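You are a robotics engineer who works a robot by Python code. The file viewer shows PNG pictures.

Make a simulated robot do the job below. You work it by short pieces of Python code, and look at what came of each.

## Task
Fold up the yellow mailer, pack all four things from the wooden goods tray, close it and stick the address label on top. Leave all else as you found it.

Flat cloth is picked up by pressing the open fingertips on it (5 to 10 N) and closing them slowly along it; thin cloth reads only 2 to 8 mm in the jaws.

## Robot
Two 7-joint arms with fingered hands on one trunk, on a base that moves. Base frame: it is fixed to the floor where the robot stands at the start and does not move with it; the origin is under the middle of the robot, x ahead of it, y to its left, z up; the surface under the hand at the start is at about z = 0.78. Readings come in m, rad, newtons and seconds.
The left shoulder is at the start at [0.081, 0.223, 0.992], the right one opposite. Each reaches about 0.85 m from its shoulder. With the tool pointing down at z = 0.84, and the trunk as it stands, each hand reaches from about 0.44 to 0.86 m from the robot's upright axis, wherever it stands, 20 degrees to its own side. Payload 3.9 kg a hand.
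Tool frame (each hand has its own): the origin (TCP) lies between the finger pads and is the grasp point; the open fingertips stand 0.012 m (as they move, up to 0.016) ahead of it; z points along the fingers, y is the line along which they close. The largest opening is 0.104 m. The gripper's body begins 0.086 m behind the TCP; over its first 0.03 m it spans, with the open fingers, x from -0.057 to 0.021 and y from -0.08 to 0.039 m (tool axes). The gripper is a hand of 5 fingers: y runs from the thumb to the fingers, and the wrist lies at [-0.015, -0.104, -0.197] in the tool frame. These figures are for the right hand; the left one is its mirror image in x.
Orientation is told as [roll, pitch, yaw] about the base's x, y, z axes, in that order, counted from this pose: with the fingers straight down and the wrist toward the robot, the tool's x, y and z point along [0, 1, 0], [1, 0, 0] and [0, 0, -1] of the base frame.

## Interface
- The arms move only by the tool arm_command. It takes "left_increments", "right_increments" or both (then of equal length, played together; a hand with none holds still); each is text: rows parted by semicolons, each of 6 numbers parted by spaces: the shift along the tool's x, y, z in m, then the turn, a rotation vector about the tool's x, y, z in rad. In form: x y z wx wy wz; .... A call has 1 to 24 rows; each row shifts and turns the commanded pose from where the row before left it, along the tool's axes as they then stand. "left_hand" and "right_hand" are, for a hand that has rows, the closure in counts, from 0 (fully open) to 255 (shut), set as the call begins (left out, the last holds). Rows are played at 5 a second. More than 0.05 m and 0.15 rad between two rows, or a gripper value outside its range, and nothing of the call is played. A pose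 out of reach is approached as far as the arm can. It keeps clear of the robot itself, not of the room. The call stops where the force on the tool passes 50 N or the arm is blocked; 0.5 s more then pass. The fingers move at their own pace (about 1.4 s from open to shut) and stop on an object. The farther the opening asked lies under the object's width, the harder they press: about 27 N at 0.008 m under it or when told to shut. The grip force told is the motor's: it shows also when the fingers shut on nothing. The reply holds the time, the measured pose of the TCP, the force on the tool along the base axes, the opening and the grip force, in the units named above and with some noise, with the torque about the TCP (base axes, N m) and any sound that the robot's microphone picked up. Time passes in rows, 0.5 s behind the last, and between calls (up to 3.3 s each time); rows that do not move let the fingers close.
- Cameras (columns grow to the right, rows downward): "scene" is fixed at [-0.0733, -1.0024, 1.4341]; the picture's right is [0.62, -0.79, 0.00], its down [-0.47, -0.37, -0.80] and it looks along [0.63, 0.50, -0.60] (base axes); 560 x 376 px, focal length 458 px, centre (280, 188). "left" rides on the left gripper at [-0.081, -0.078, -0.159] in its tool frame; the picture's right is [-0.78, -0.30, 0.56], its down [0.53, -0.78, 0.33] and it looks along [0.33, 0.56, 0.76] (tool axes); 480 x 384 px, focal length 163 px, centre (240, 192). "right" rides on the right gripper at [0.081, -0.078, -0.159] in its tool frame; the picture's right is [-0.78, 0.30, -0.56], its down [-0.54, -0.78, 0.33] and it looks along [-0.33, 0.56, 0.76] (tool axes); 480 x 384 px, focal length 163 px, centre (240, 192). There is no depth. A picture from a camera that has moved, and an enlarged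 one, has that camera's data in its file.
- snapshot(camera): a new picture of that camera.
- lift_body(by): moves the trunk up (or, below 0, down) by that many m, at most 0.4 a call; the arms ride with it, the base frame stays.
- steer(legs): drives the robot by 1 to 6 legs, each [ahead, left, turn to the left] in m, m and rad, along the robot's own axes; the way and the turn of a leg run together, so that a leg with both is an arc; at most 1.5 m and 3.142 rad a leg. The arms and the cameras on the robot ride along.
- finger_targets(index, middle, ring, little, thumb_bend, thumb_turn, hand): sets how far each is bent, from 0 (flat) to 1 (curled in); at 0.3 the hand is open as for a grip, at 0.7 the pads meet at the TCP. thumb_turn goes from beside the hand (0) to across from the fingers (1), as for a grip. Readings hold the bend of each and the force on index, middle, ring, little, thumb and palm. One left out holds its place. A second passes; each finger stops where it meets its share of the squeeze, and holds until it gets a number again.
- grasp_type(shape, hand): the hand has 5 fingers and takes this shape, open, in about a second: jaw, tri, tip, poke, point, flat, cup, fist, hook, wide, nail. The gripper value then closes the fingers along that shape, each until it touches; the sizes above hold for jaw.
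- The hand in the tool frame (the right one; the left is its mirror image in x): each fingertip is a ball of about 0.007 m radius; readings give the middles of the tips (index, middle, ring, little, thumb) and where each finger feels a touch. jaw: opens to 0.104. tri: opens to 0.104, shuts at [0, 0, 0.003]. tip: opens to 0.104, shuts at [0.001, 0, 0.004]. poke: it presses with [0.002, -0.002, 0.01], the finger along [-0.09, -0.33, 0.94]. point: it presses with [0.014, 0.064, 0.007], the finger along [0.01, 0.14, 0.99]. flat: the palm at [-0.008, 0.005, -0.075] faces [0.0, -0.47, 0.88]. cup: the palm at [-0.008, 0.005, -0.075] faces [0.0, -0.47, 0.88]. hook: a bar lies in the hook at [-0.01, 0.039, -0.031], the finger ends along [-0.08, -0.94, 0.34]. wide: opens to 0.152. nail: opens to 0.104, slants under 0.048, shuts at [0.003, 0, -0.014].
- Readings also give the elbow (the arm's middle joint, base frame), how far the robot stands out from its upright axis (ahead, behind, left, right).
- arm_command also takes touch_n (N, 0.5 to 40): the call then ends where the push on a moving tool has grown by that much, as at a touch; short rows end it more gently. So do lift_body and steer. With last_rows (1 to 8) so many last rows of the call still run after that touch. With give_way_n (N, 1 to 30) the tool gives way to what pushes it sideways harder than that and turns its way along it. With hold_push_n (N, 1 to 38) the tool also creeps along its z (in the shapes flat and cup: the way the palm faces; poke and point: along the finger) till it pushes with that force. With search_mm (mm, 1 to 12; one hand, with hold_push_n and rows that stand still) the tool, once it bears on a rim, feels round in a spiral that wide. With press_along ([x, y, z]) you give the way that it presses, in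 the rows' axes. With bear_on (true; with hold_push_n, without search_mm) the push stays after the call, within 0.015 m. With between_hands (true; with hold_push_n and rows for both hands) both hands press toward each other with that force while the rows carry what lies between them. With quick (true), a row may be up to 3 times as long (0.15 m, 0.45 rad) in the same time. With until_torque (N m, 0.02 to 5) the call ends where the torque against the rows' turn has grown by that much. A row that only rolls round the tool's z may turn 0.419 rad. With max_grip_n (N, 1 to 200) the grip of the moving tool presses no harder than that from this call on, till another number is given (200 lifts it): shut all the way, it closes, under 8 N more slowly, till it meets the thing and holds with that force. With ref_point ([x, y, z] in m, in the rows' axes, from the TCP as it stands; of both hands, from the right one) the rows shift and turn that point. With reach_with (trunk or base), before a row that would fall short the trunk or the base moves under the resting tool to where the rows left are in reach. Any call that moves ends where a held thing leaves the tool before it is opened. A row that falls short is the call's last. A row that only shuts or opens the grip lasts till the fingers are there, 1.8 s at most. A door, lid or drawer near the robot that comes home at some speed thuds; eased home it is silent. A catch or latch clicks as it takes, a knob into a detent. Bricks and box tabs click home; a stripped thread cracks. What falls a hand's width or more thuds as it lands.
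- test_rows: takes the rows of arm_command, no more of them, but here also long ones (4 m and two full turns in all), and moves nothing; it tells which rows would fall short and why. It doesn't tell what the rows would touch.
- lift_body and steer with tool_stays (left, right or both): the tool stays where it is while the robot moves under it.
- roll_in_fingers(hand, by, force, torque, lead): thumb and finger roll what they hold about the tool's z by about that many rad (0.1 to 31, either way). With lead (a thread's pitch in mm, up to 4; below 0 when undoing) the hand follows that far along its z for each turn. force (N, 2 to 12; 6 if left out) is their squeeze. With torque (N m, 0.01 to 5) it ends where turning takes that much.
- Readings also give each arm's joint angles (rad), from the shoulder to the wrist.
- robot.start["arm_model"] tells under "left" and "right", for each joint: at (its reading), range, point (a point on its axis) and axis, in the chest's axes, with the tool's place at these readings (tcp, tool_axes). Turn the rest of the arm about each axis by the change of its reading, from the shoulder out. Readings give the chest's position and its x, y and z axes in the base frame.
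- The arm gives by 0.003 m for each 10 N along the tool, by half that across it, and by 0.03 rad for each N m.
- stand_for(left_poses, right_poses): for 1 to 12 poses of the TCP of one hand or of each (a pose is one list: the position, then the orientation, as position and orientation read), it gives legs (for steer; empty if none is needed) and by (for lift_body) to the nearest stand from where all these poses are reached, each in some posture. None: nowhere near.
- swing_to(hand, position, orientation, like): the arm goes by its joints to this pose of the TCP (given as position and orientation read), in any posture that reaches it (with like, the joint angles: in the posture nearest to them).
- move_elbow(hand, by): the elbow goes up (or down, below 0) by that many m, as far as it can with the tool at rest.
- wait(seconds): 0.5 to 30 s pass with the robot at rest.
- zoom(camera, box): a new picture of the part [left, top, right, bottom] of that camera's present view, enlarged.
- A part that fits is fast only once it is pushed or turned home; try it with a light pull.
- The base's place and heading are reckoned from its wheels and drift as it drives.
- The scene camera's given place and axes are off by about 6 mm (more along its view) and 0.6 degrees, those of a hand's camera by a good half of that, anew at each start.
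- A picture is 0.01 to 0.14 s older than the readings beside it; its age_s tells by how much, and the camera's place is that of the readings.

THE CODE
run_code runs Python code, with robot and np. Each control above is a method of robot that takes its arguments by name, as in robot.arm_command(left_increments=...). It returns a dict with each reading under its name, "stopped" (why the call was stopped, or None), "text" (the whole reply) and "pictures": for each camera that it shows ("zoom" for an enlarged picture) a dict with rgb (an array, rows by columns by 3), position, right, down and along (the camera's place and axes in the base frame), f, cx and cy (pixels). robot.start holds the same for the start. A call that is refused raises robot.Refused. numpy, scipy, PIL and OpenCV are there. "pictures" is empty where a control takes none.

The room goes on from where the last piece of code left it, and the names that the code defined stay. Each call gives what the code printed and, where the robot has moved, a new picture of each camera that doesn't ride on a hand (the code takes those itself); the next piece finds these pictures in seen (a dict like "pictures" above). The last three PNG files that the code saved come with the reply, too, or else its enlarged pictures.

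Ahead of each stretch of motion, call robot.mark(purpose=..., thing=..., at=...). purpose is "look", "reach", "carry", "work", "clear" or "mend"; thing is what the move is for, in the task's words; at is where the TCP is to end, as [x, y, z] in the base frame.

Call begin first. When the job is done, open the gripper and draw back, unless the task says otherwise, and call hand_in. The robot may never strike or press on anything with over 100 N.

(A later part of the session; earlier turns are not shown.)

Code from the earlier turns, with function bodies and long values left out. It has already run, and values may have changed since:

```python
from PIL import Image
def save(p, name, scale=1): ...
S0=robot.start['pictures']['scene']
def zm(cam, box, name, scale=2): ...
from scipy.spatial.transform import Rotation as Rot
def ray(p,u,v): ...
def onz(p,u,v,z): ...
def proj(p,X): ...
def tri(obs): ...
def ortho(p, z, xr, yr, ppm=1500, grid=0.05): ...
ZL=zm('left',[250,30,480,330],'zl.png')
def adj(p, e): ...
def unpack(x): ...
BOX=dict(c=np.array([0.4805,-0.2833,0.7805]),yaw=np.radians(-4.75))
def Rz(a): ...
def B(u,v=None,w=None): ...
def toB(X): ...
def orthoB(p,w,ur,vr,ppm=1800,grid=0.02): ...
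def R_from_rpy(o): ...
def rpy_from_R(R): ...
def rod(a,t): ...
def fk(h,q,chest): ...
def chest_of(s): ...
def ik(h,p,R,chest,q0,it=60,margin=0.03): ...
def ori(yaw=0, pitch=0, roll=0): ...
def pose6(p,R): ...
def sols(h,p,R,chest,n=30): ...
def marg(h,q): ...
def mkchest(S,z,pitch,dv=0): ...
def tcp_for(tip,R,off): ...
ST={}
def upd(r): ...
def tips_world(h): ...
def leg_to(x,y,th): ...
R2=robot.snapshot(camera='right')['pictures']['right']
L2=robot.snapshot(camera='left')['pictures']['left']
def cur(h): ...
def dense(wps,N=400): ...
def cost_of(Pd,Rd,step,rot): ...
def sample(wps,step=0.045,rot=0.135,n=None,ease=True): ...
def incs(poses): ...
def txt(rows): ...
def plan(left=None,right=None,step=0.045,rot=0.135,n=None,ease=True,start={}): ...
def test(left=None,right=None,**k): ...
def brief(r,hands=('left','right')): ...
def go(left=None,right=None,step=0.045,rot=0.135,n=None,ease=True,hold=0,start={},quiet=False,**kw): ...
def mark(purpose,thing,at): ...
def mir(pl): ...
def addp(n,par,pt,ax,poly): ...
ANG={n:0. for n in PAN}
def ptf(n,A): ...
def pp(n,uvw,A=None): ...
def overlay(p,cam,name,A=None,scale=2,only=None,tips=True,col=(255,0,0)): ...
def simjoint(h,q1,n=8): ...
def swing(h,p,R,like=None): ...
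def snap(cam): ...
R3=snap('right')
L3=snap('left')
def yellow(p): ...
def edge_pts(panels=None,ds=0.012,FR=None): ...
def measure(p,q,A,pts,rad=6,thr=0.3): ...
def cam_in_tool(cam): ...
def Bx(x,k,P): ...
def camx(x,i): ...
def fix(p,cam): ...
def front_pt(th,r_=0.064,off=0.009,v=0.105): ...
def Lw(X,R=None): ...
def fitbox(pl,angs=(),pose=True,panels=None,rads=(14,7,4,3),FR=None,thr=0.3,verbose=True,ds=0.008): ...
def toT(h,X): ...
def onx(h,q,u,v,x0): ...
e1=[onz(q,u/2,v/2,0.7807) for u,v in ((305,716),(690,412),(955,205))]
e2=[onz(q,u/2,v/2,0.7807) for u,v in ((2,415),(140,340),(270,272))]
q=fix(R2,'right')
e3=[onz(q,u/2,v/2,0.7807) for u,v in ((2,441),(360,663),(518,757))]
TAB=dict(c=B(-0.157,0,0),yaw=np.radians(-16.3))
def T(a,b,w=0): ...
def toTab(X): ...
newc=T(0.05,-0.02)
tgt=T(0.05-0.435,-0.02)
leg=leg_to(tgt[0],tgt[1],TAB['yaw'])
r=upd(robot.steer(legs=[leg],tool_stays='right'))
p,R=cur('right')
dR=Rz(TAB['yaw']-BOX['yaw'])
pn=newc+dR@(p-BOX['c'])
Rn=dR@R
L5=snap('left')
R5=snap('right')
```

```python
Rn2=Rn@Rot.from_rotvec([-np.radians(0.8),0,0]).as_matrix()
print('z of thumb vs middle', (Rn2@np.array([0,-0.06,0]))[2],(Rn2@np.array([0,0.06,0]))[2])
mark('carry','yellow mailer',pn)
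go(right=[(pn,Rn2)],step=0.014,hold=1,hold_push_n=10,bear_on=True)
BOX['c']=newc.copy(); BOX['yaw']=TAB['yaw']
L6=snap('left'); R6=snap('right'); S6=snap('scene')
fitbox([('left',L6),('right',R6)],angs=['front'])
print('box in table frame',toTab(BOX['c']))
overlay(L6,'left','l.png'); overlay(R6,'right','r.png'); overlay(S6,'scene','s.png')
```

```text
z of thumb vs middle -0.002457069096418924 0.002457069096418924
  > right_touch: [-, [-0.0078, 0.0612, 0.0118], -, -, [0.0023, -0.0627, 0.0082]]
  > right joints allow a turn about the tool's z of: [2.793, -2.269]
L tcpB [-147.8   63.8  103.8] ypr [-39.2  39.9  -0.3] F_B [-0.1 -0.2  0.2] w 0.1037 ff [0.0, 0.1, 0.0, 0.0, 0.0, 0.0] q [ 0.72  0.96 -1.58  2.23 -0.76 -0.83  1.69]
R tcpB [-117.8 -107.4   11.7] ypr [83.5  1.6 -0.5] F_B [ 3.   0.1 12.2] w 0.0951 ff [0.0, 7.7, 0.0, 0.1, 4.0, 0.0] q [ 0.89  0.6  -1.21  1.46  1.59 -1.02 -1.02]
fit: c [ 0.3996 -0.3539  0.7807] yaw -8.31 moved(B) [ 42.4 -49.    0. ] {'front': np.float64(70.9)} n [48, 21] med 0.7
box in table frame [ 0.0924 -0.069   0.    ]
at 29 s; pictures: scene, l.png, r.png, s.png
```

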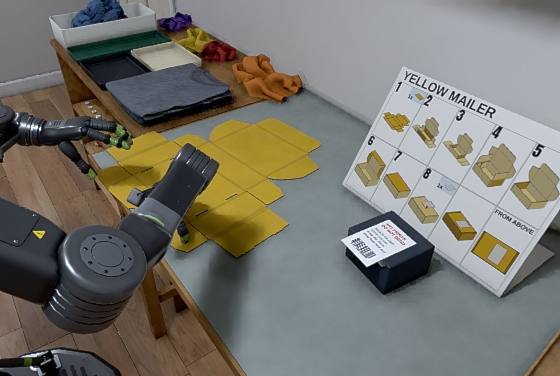

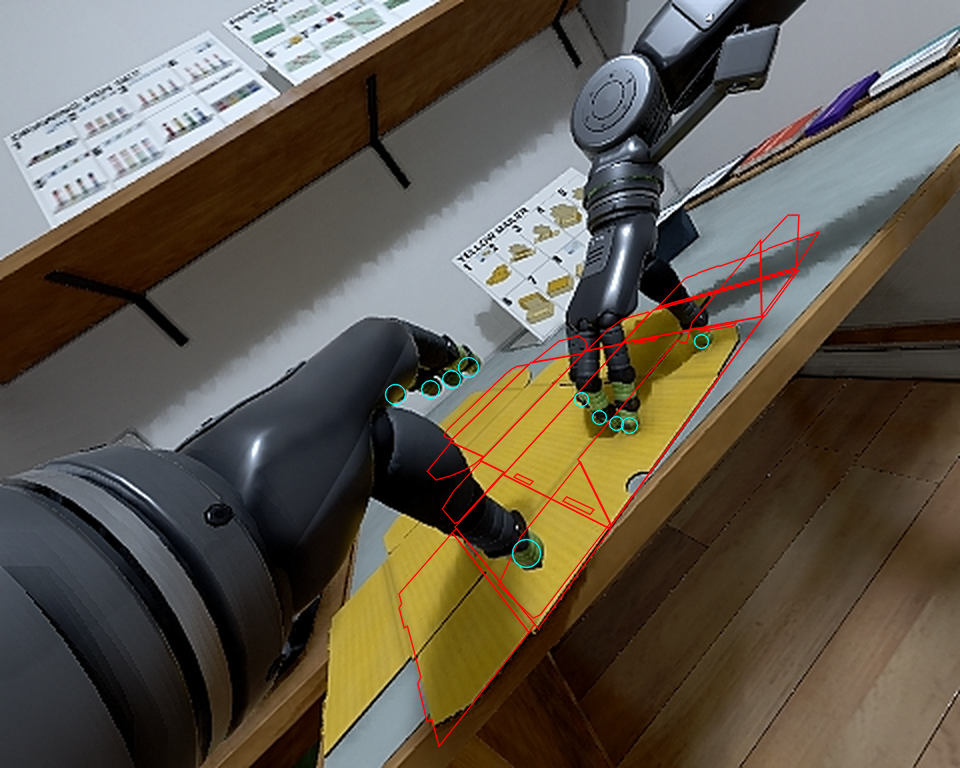

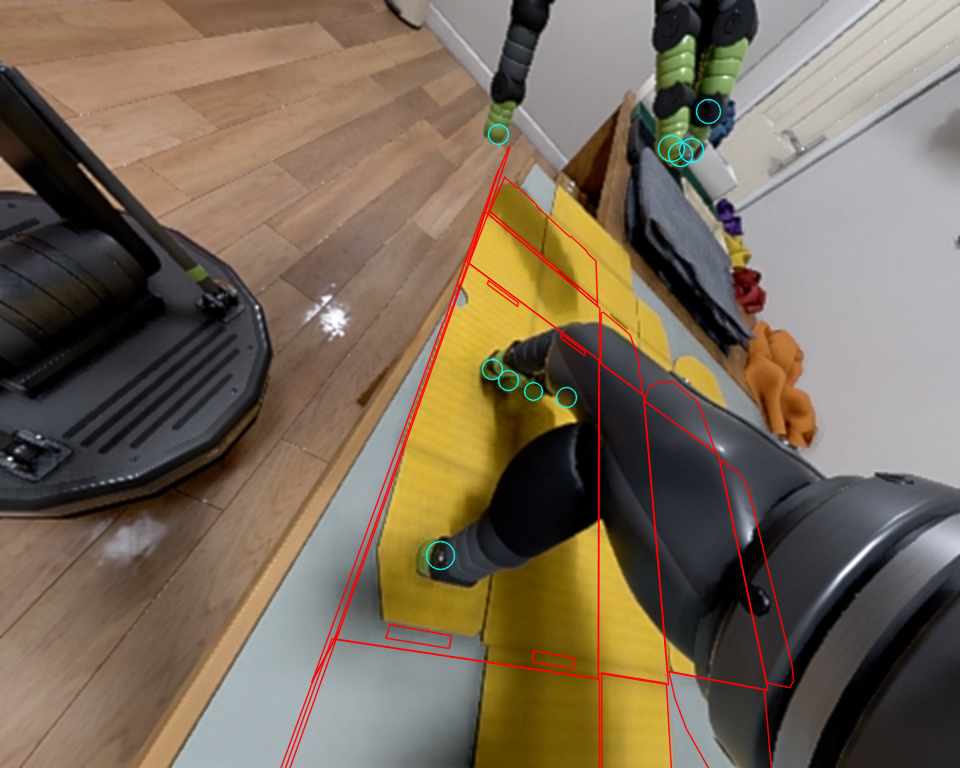

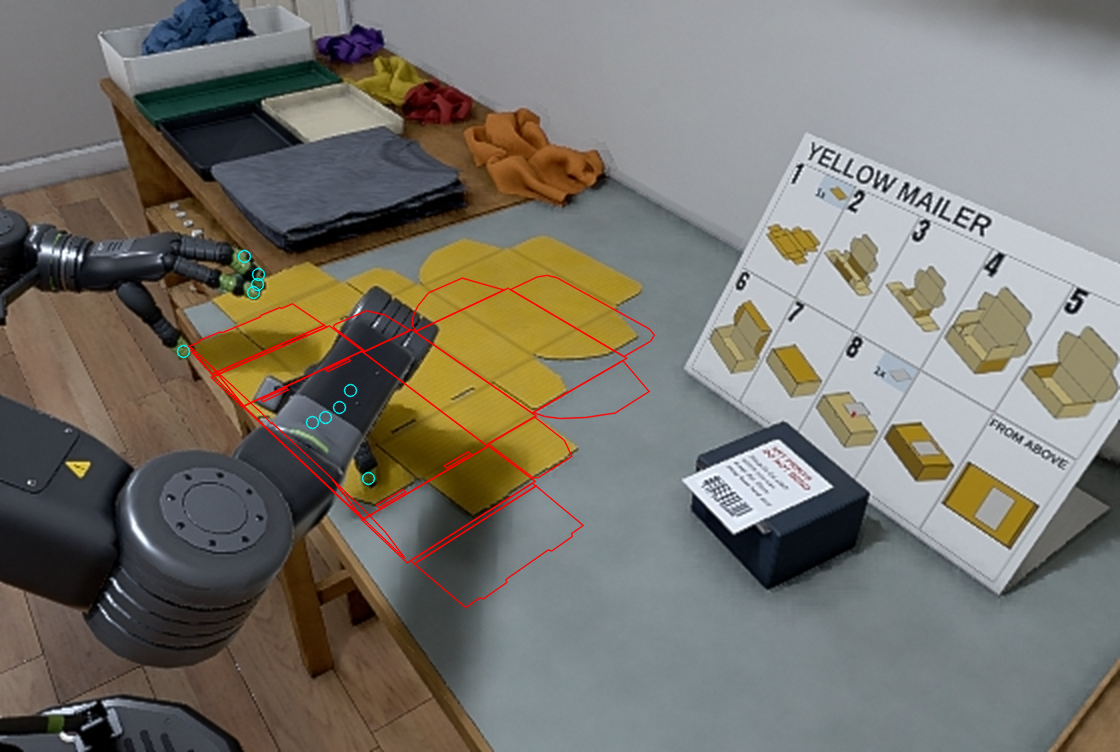

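```python
BOX['c']=np.array([0.4859,-0.2821,0.7807]); BOX['yaw']=np.radians(-7.45); ANG['front']=0.
fitbox([('left',L6),('right',R6)],rads=(6,4,3))
print('box in table frame',toTab(BOX['c']))
print(ST['right_fingertips'],ST['right_touch'],ST['right_bend'])
overlay(S6,'scene','s.png')
u=proj(fix(L6,'left'),tips_world('right')); print(u)
a1=zm('left',[275,185,335,233],'h1.png'); a2=zm('left',[325,140,385,188],'h2.png')
```

```text
fit: c [ 0.4828 -0.284   0.7807] yaw -8.19 moved(B) [-2.8 -2.3  0. ] {} n [146, 108] med 0.42
box in table frame [ 0.1527  0.0215 -0.    ]
[[0.0055, 0.0582, 0.0036], [-0.0096, 0.059, 0.0041], [-0.0286, 0.0599, -0.0003], [-0.0429, 0.0576, -0.0188], [-0.0009, -0.0566, 0.0008]] [None, [-0.0078, 0.0612, 0.0118], None, None, [0.0023, -0.0627, 0.0082]] [0.3, 0.3, 0.3, 0.3, 0.38, 0.99]
[[314.9263 212.5013]
 [308.4209 211.6595]
 [299.7802 208.6727]
 [290.8833 199.7363]
 [350.986  170.6627]]
at 32 s; pictures: s.png, h1.png, h2.png
```

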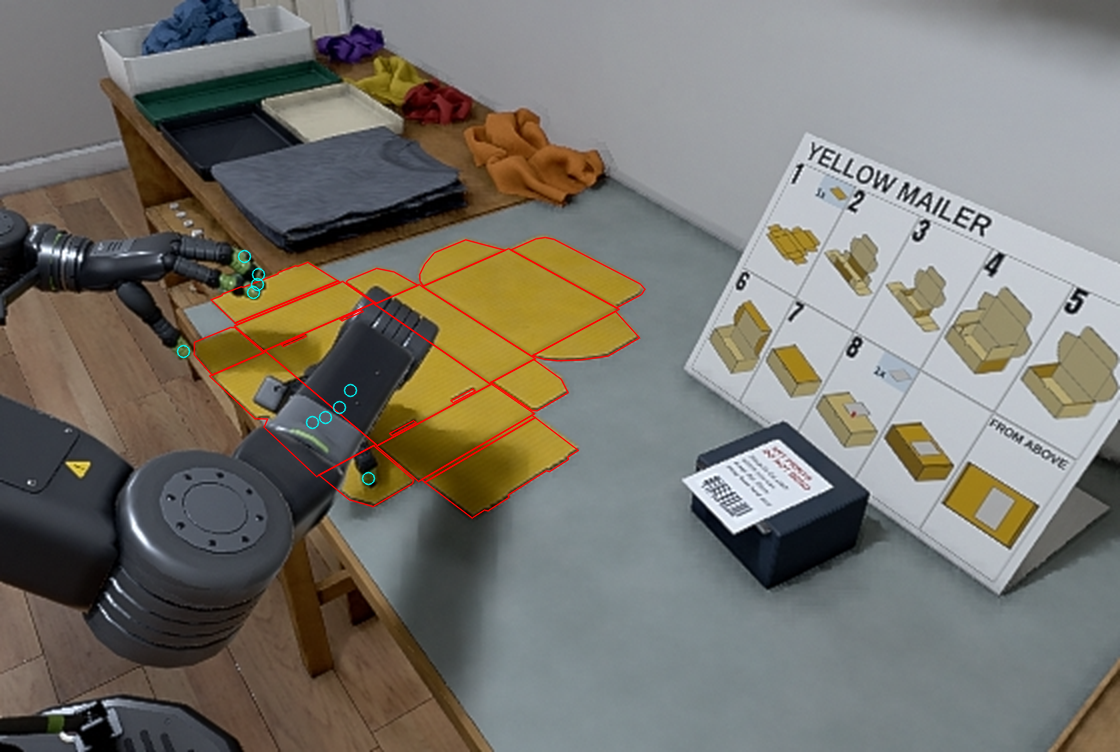

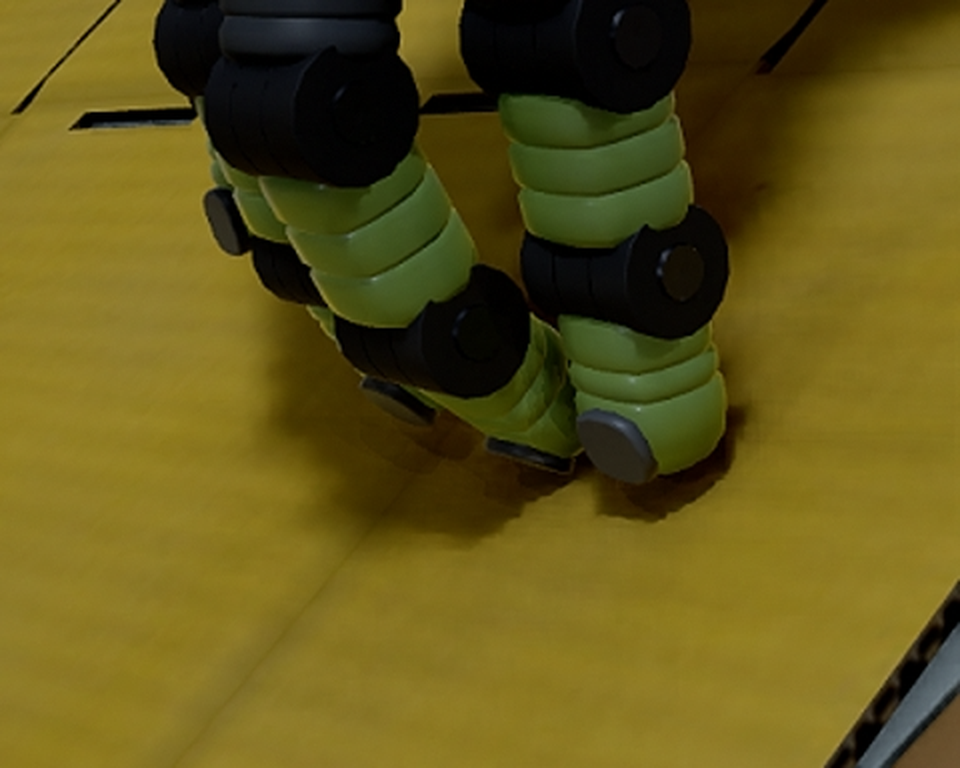

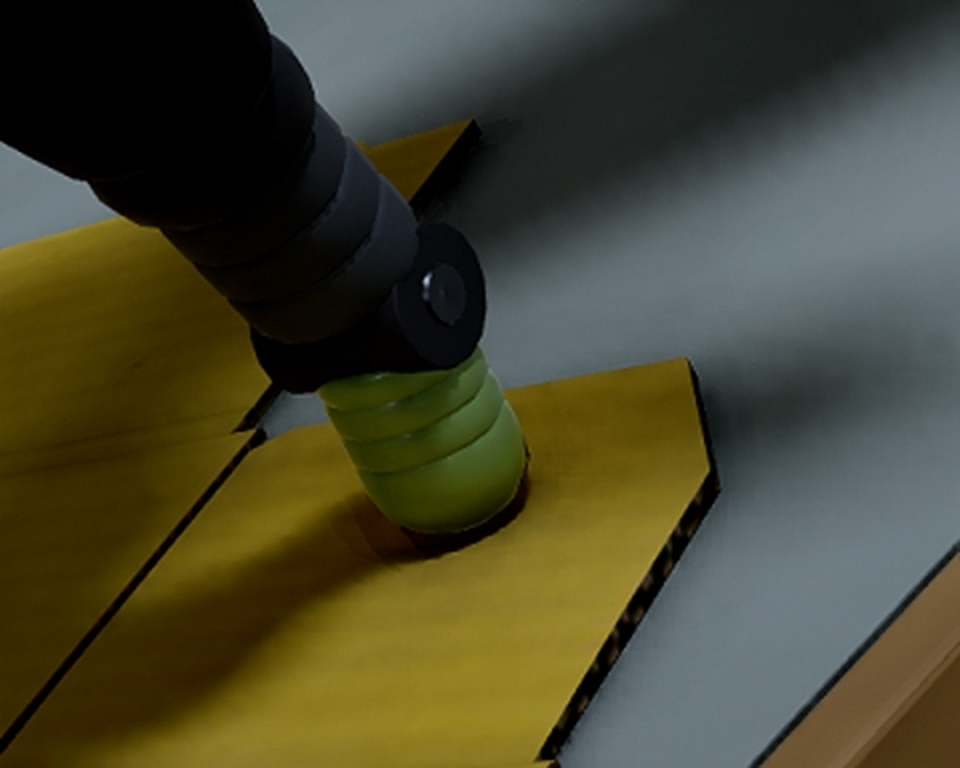

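```python
p,R=cur('right')
tg=(B(0.0,-0.075,0.016),ori(90))
mark('mend','yellow mailer',tg[0])
go(right=[(p+[0,0,0.015],R),(B(-0.05,-0.088,0.032),ori(87)),(B(-0.005,-0.076,0.024),ori(90))],step=0.03)
r=upd(robot.grasp_type(shape='wide',hand='right')); print(ST['right_fingertips'],ST['right_gripper_width'])
print(toB(tips_world('right')))
a1=zm('left',[230,130,330,230],'h1.png')
```

```text
> right joints allow a turn about the tool's z of: [3.316, -0.175]
L tcpB [-145.3   64.   103.5] ypr [-38.4  39.9  -0.3] F_B [-0.2  0.4  0.5] w 0.1037 ff [0.0, 0.1, 0.0, 0.1, 0.0, 0.0] q [ 0.72  0.96 -1.58  2.24 -0.76 -0.83  1.69]
R tcpB [ -8.  -80.5  18.2] ypr [90.1 -0.8  0.9] F_B [ 0.1  0.  -0.1] w 0.1033 ff [0.0, 0.0, 0.1, 0.1, 0.0, 0.1] q [ 1.09  0.19 -1.17  0.73  1.66 -1.23 -1.38]
[[0.0064, 0.0809, -0.0125], [-0.011, 0.0816, -0.013], [-0.028, 0.0807, -0.015], [-0.0453, 0.0751, -0.0341], [-0.001, -0.083, -0.0145]] 0.1508
[[-0.014   0.0009  0.0295]
 [ 0.0034  0.0016  0.0298]
 [ 0.0204  0.0008  0.0316]
 [ 0.0379 -0.0046  0.0506]
 [-0.0066 -0.1629  0.0337]]
at 35 s; pictures: scene, h1.png
```

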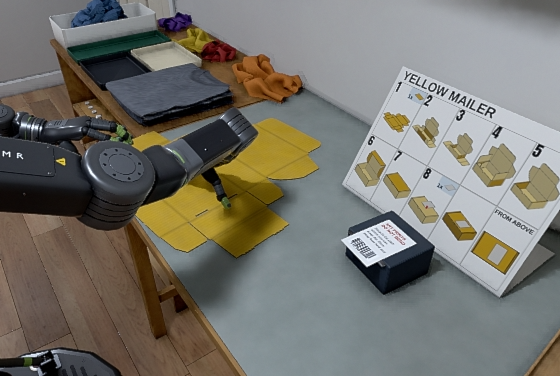

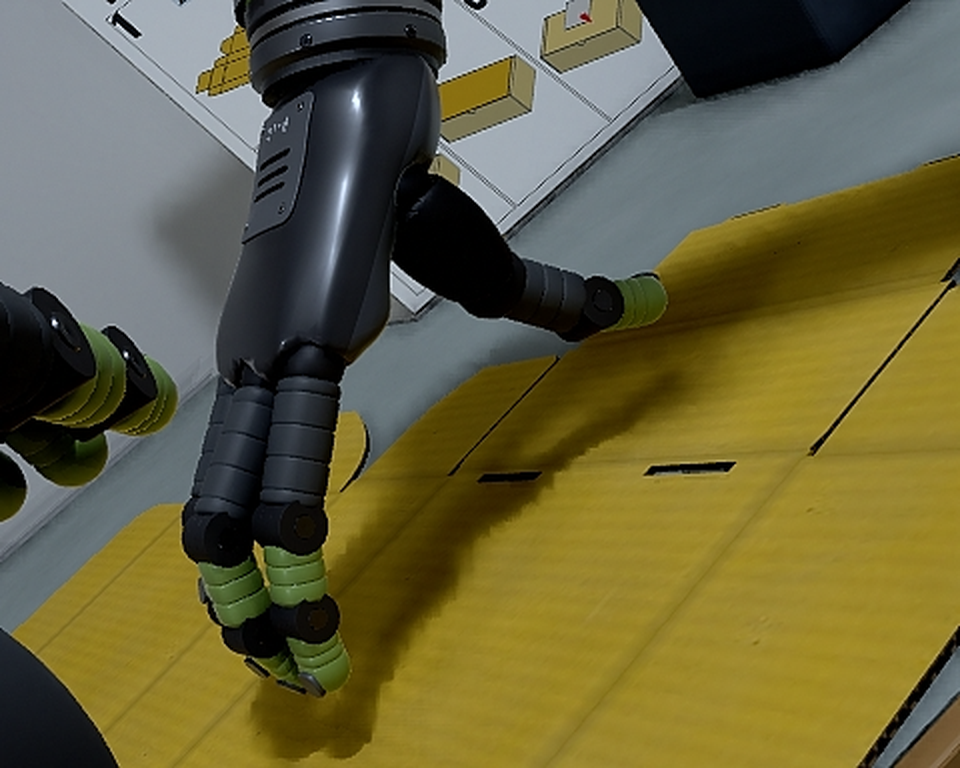

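```python
Rh=ori(90,0.8,-10); idx=np.array(ST['right_fingertips'][0])
ph=tcp_for(B(0.0,0.0,0.012),Rh,idx)
mark('mend','yellow mailer',ph)
go(right=[(ph,Rh)],step=0.012,quiet=True)
r=upd(robot.arm_command(right_increments=txt([np.zeros(6)]*4),hold_push_n=8)); brief(r,('right',))
print(ST['right_fingertips'])
```

```text
> left_mean force: [0.05, -0.07, 0.1]
  > right_mean force: [-1.36, -0.27, 4.64]
  > right_touch: [[0.0071, 0.0828, -0.0086], [-0.007, 0.0883, -0.0066], -, -, [0.0014, -0.0842, -0.0099]]
  > right joints allow a turn about the tool's z of: [2.793, -0.349]
R tcpB [ 10.5 -79.   -7.3] ypr [ 90.1   0.6 -10.5] F_B [-2.3 -0.3  8. ] w 0.152 ff [1.3, 1.8, 0.1, 0.0, 4.7, 0.0] q [ 1.    0.23 -1.14  0.82  1.61 -1.04 -1.49]
[[0.0062, 0.083, -0.0154], [-0.0117, 0.0843, -0.0142], [-0.0279, 0.0851, -0.0171], [-0.0455, 0.0786, -0.0382], [-0.0001, -0.0838, -0.0168]]
at 37 s; pictures: scene
```

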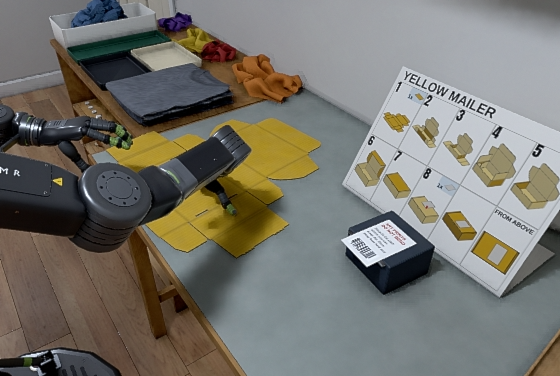

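```python
def dragged(f):
    p,R=cur('right'); dR=Rz((TAB['yaw']-BOX['yaw'])*f); c=BOX['c']+(newc-BOX['c'])*f
    return c+dR@(p-BOX['c']),dR@R,c,BOX['yaw']+(TAB['yaw']-BOX['yaw'])*f
pn,Rn,c1,y1=dragged(0.3)
mark('carry','yellow mailer',dragged(1)[0])
go(right=[(pn,Rn)],step=0.012,hold_push_n=8)
L7=snap('left'); R7=snap('right')
old=(BOX['c'].copy(),BOX['yaw'])
overlay(R7,'right','r0.png')
BOX['c']=c1; BOX['yaw']=y1
overlay(L7,'left','l.png'); overlay(R7,'right','r.png')
```

```text
> right_touch: [[0.007, 0.083, -0.009], [-0.0069, 0.0869, -0.0073], -, -, [0.0003, -0.0845, -0.0098]]
  > right joints allow a turn about the tool's z of: [2.443, -0.873]
L tcpB [-147.7   64.   104.2] ypr [-38.4  39.9  -0.3] F_B [0.3 0.2 0.3] w 0.1037 ff [0.1, 0.1, 0.0, 0.1, 0.1, 0.1] q [ 0.72  0.96 -1.58  2.23 -0.76 -0.83  1.69]
R tcpB [-23.1 -85.7  -6.8] ypr [ 87.9   0.6 -10.8] F_B [ 3.6  1.  12.3] w 0.1514 ff [2.7, 2.2, 0.0, 0.0, 7.2, 0.0] q [ 0.94  0.36 -1.15  1.09  1.54 -0.98 -1.32]
at 39 s; pictures: scene, r0.png, l.png, r.png
```

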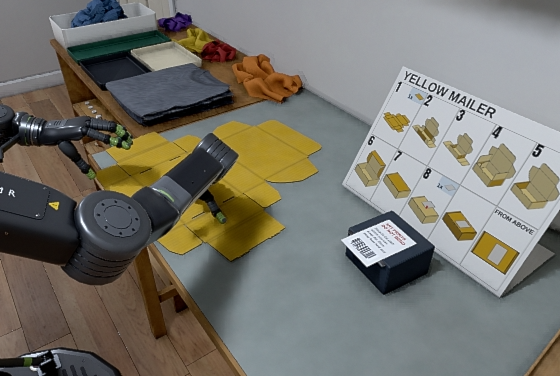

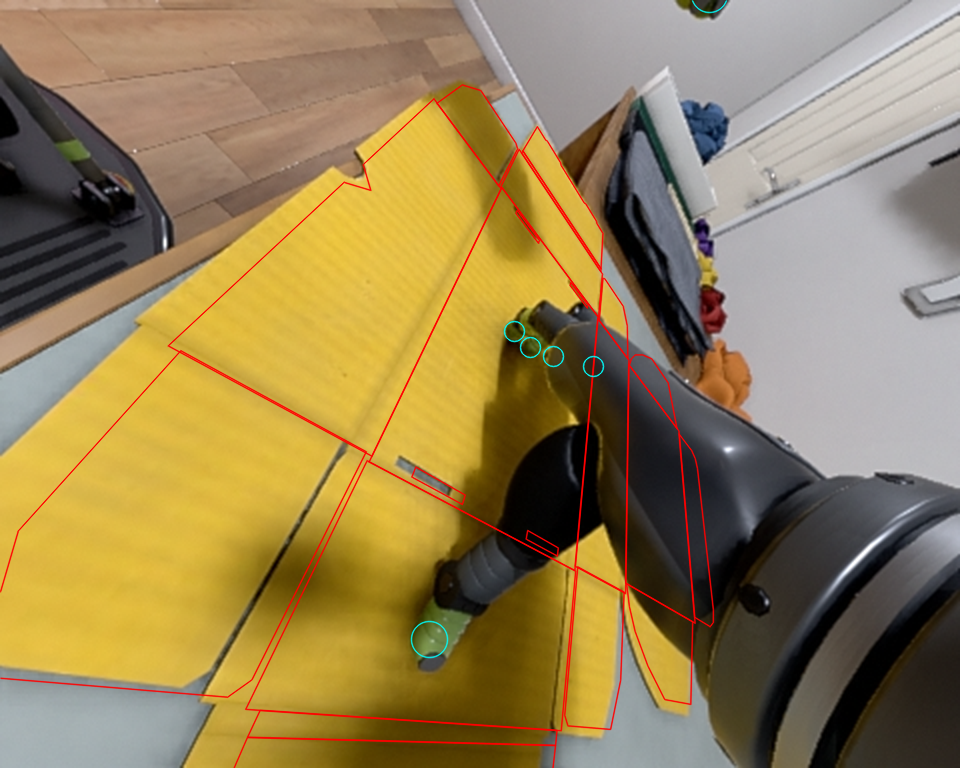

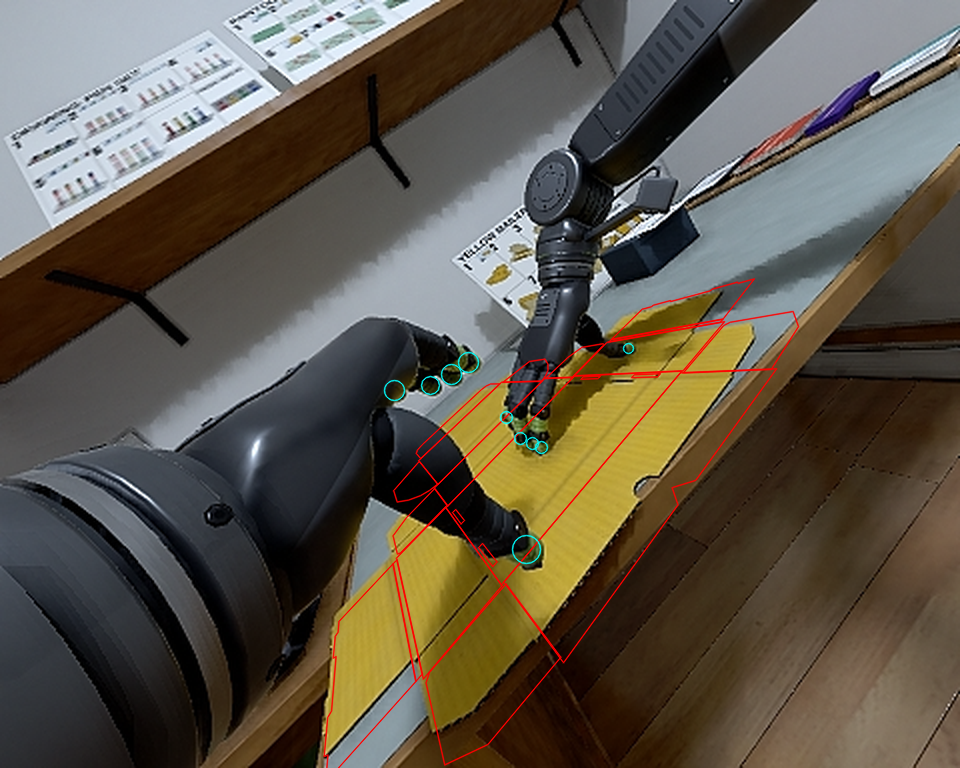

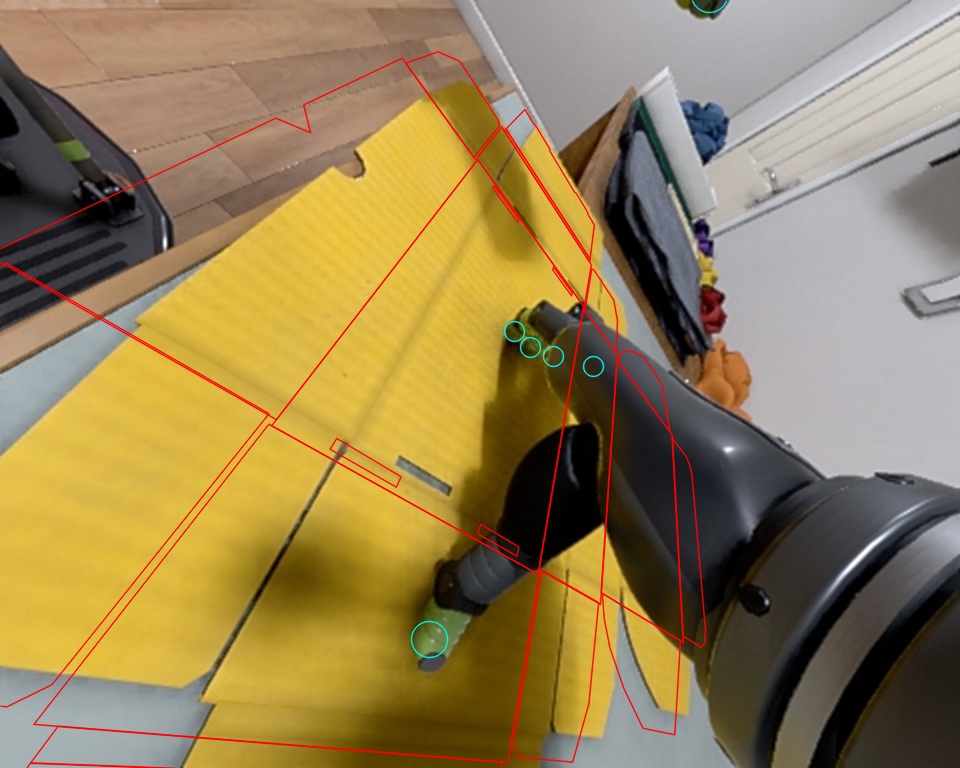

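```python
BOX['c']=old[0]+0.25*(c1-old[0]); BOX['yaw']=old[1]+np.radians(-2.5)
S7=snap('scene')
fitbox([('left',L7),('right',R7),('scene',S7)],rads=(12,8,4,3))
print('moved from old',(BOX['c']-old[0])@Rz(old[1]),np.degrees(BOX['yaw']-old[1]),'wanted',(c1-old[0])@Rz(old[1]))
print(toB(tips_world('right')),ST['right_fingertips'])
print('box in table frame',toTab(BOX['c']))
overlay(R7,'right','r.png')
```

```text
fit: c [ 0.4748 -0.284   0.7807] yaw -9.48 moved(B) [0.1 0.9 0. ] {} n [135, 96, 179] med 0.36
moved from old [-0.0079 -0.0011  0.    ] -1.2893500494238674 wanted [-0.0323 -0.008   0.    ]
[[-0.0214 -0.002   0.0081]
 [-0.0046 -0.0027  0.0092]
 [ 0.0118 -0.0003  0.0161]
 [ 0.0251 -0.0072  0.0401]
 [-0.0158 -0.1688  0.0075]] [[0.0062, 0.083, -0.0154], [-0.0105, 0.0825, -0.0134], [-0.0279, 0.0851, -0.0171], [-0.0455, 0.0786, -0.0382], [-0.0014, -0.0838, -0.0152]]
box in table frame [ 0.145   0.0193 -0.    ]
at 39 s; pictures: r.png
```

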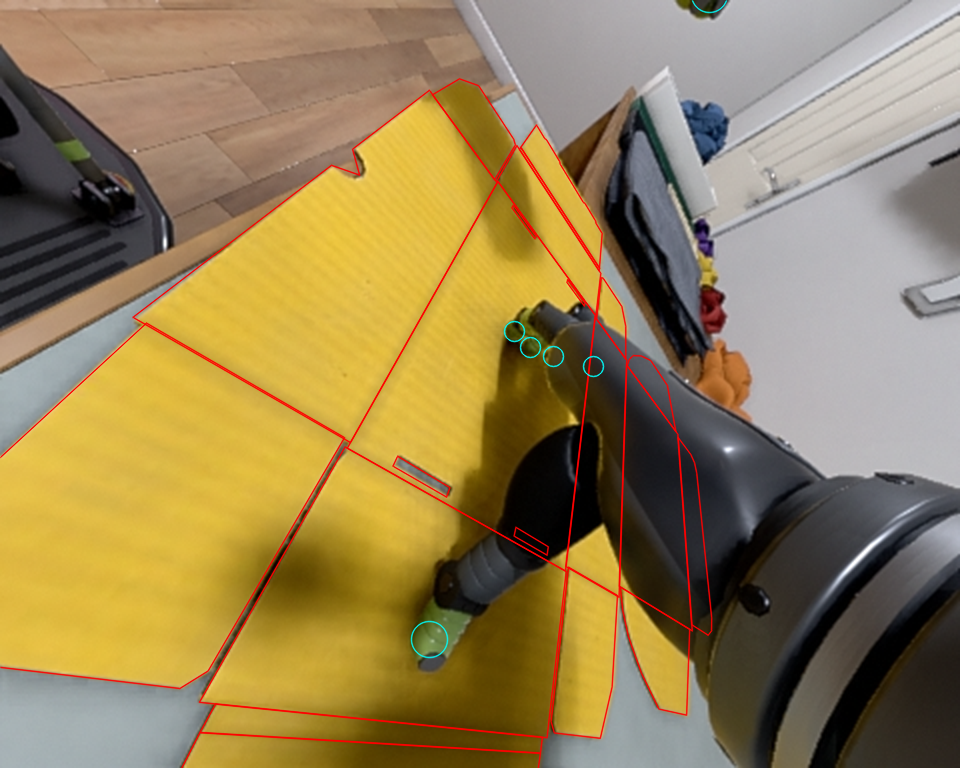

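```python
mark('mend','front wall of the yellow mailer',B(-0.24,0.12,0.0))
r=upd(robot.grasp_type(shape='flat',hand='left')); print(ST['left_fingertips'],ST['left_bend'])
FLAT_L=np.array(ST['left_fingertips'])
S8=zm('scene',[0,70,200,210],'s.png')
L8=snap('left'); save(L8,'l.png',2)
Image.fromarray(orthoB(fix(L8,'left'),0.0,(-0.2,-0.06),(-0.1,0.3),ppm=2500,grid=0.01)).save('o1.png')
brief(r)
```

```text
[[-0.012, 0.0946, -0.0218], [0.0115, 0.1024, -0.016], [0.0326, 0.0953, -0.0193], [0.0529, 0.0731, -0.032], [-0.0462, 0.0536, -0.0446]] [0.0, 0.04, 0.02, 0.04, 0.33, 0.12]
  > right_touch: [[0.0076, 0.0817, -0.0093], [-0.0077, 0.0874, -0.0059], -, -, [0.0014, -0.0841, -0.0105]]
L tcpB [-141.3   61.6  104.4] ypr [-37.1  39.9  -0.3] F_B [ 0.1 -0.1  0.4] w 0.0 ff [0.0, 0.0, 0.0, 0.1, 0.1, 0.0] q [ 0.72  0.96 -1.58  2.24 -0.76 -0.83  1.69]
R tcpB [-13.2 -85.   -6.4] ypr [ 89.4   0.8 -10.7] F_B [ 3.9  0.8 12.7] w 0.1519 ff [1.7, 4.1, 0.0, 0.0, 6.6, 0.1] q [ 0.94  0.36 -1.15  1.09  1.54 -0.99 -1.32]
at 40 s; pictures: scene, s.png, l.png, o1.png
```

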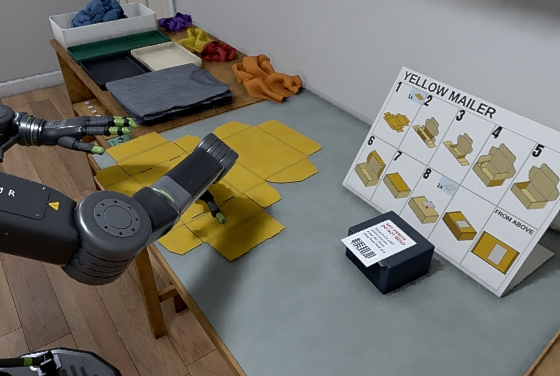

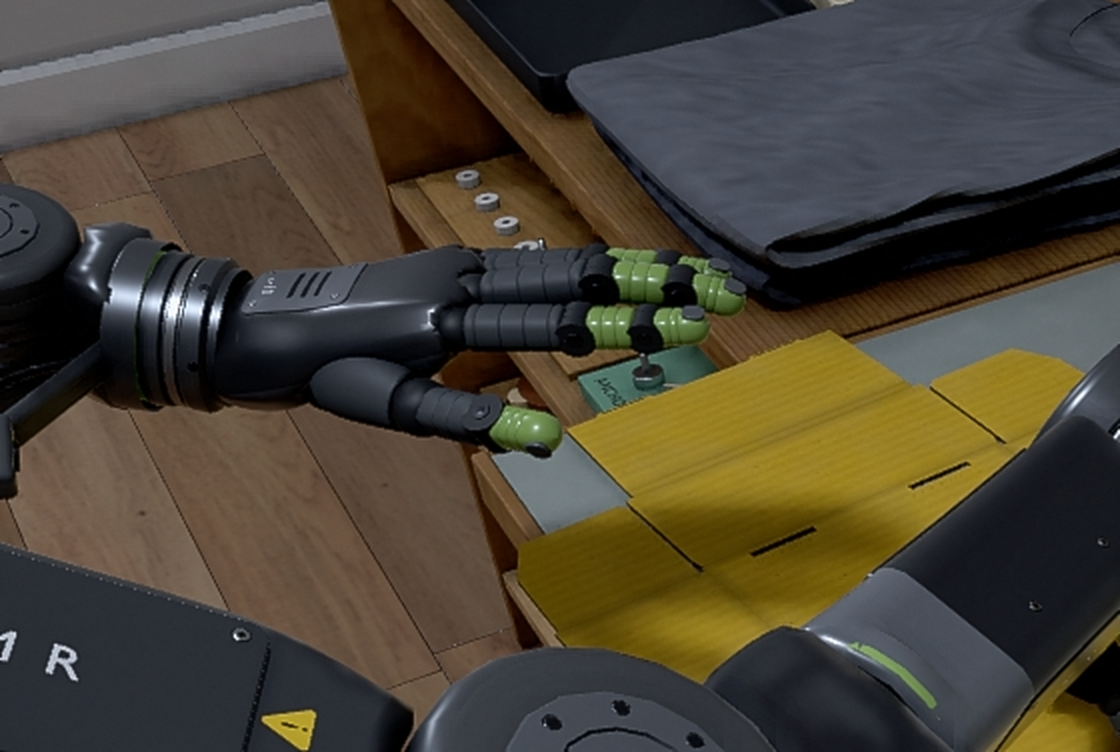

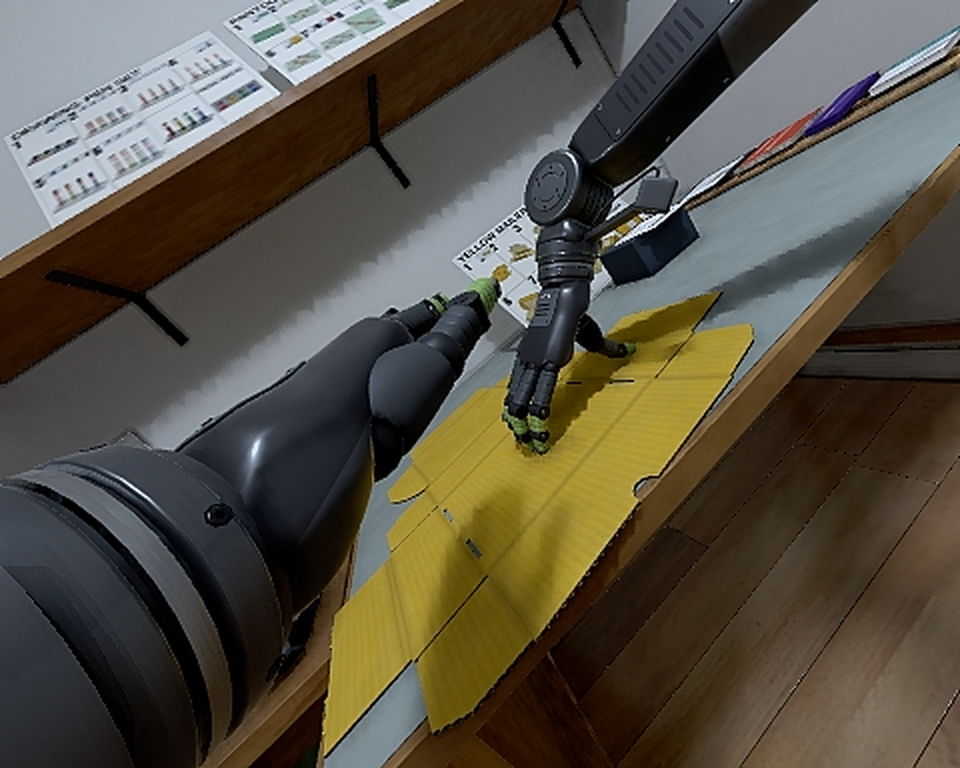

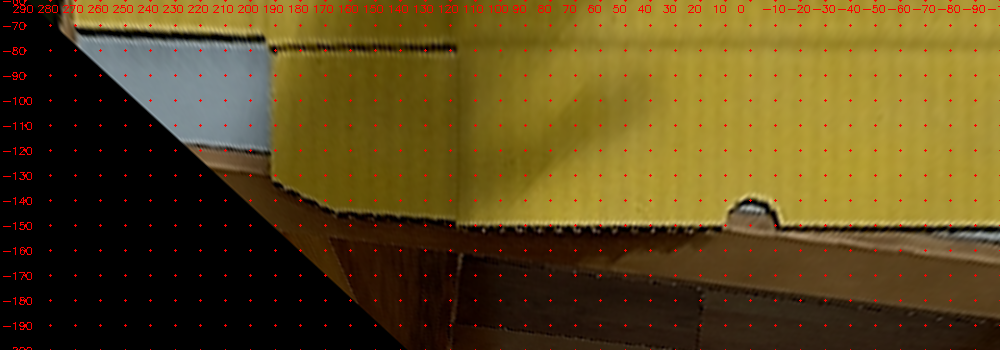

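```python
RL=ori(-18,30); midL=FLAT_L[1]
def Lf(X,R=None): R=RL if R is None else R; return (tcp_for(X,R,midL),R)
vv=0.098
appr=[Lf(B(-0.15,0.07,0.06),ori(-25,34)),Lf(B(-0.178,vv,0.01)),Lf(B(-0.168,vv,-0.016))]
under=[Lf(B(-0.149,vv,-0.015))]
arc=[Lf(B(-0.148,vv,0.001))]+[Lf(front_pt(t,r_,0.008,vv)) for t,r_ in ((17,0.063),(30,0.059),(45,0.058),(60,0.058),(75,0.058),(90,0.058),(105,0.058))]
test(left=appr+under+arc,step=0.025)
for w in (under[0],): print(toB(w[0]+FLAT_L@w[1].T))
mark('mend','front wall of the yellow mailer',appr[-1][0])
go(left=appr,step=0.035)
print(toB(tips_world('left')))
L9=snap('left'); overlay(L9,'left','l.png')
S9=zm('scene',[40,130,150,205],'s.png')
```

```text
16 rows: every row is in reach
left fingertips at the last pose, as now bent (base frame): [[0.402, -0.192, 0.841], [0.421, -0.176, 0.84], [0.423, -0.154, 0.84], [0.411, -0.124, 0.839], [0.344, -0.2, 0.84]]
[[-0.1654  0.0786 -0.0139]
 [-0.149   0.098  -0.015 ]
 [-0.1499  0.1205 -0.0157]
 [-0.1679  0.1477 -0.0158]
 [-0.2206  0.0606 -0.0146]]
  > right_touch: [[0.0068, 0.0821, -0.0085], [-0.0068, 0.0875, -0.0059], -, -, [0.0012, -0.0842, -0.01]]
  > left joints allow a turn about the tool's z of: [1.92, -2.793]
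L tcpB [-246.   111.8  -80.6] ypr [-17.9  29.9  -0.1] F_B [-0.1  1.2  0.8] w 0.0 ff [0.0, 0.0, 0.0, 0.0, 0.0, 0.0] q [ 0.28  0.76 -1.66  1.89 -1.06 -1.21  1.92]
R tcpB [-14.  -86.1  -6.3] ypr [ 89.2   0.9 -10.7] F_B [ 3.   0.2 10.9] w 0.1518 ff [1.7, 3.9, 0.0, 0.1, 5.6, 0.0] q [ 0.93  0.37 -1.15  1.09  1.54 -0.98 -1.32]
[[-0.1818  0.0799 -0.0153]
 [-0.1635  0.0967 -0.0103]
 [-0.1662  0.1201 -0.0107]
 [-0.1839  0.149  -0.0103]
 [-0.2349  0.0665 -0.0115]]
at 42 s; pictures: scene, l.png, s.png
```

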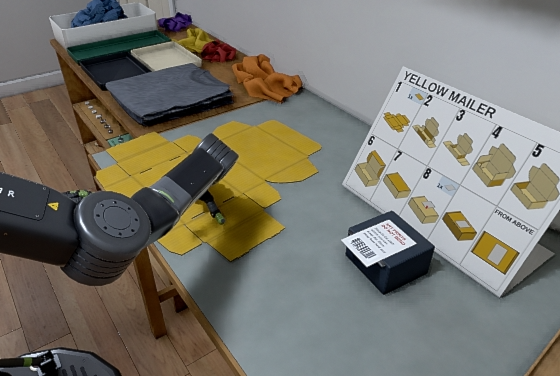

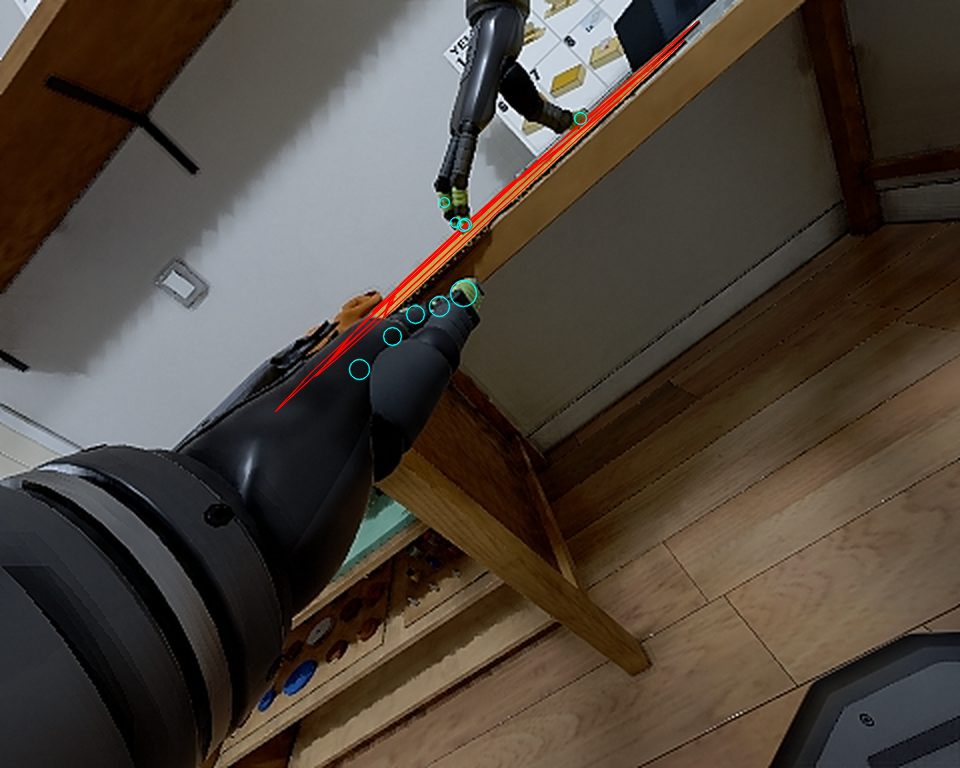

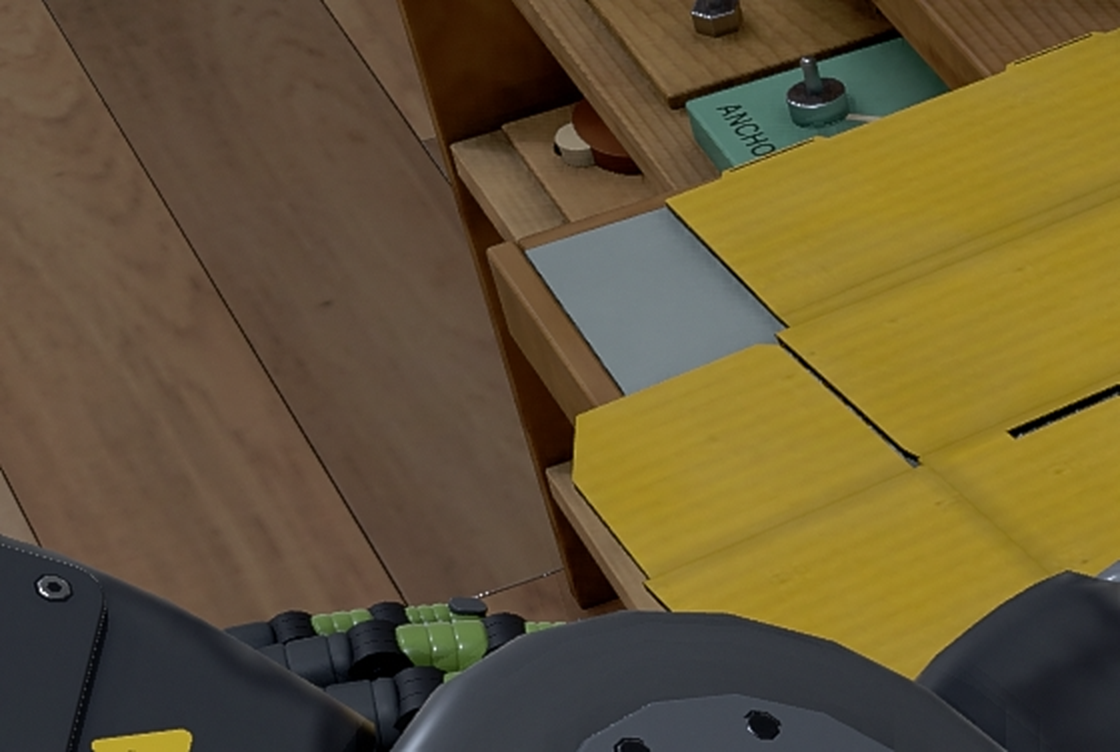

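```python
FLAT_L=np.array(ST['left_fingertips']); print(FLAT_L,ST['left_bend']); midL=FLAT_L[1]
under=[Lf(B(-0.156,vv,-0.013)),Lf(B(-0.148,vv,-0.011))]
arc=[Lf(B(-0.147,vv,0.002))]+[Lf(front_pt(t,r_,0.008,vv)) for t,r_ in ((17,0.062),(30,0.058),(45,0.057))]
mark('work','front wall of the yellow mailer',Lf(front_pt(105,0.058,0.008,vv))[0])
go(left=under+arc,step=0.008,hold=0)
L9=snap('left'); R9=snap('right'); ANG['front']=45
fitbox([('left',L9),('right',R9)],angs=['front'])
overlay(L9,'left','l.png'); overlay(R9,'right','r.png')
```

```text
[[-0.0107  0.094  -0.0212]
 [ 0.0109  0.1072 -0.0195]
 [ 0.0323  0.0985 -0.0241]
 [ 0.0544  0.0764 -0.0373]
 [-0.0398  0.0557 -0.0476]] [0.01, 0.0, 0.0, 0.0, 0.7, 0.0]
  > left_touch: [-, [0.0145, 0.109, -0.024], [0.037, 0.106, -0.0241], -, -]
  > right_touch: [[0.0074, 0.0831, -0.0088], [-0.0068, 0.0875, -0.0073], -, -, [0.0009, -0.084, -0.011]]
  > left joints allow a turn about the tool's z of: [1.92, -2.793]
L tcpB [-211.   114.7  -37.1] ypr [-18.1  30.   -0.1] F_B [-3.6  1.1 -3.7] w 0.0 ff [0.1, 3.3, 1.7, 0.0, 0.0, 0.1] q [ 0.36  0.83 -1.62  2.02 -0.94 -1.18  1.82]
R tcpB [-13.8 -85.8  -5.9] ypr [ 88.4   1.1 -10.7] F_B [ 2.5 -0.1 11.9] w 0.1519 ff [2.1, 4.8, 0.0, 0.0, 4.9, 0.0] q [ 0.93  0.37 -1.15  1.09  1.54 -0.98 -1.31]
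fit: c [ 0.4796 -0.2854  0.7807] yaw -11.41 moved(B) [ 5.  -0.7  0. ] {'front': np.float64(29.5)} n [23, 82] med 0.6
at 45 s; pictures: scene, l.png, r.png
```

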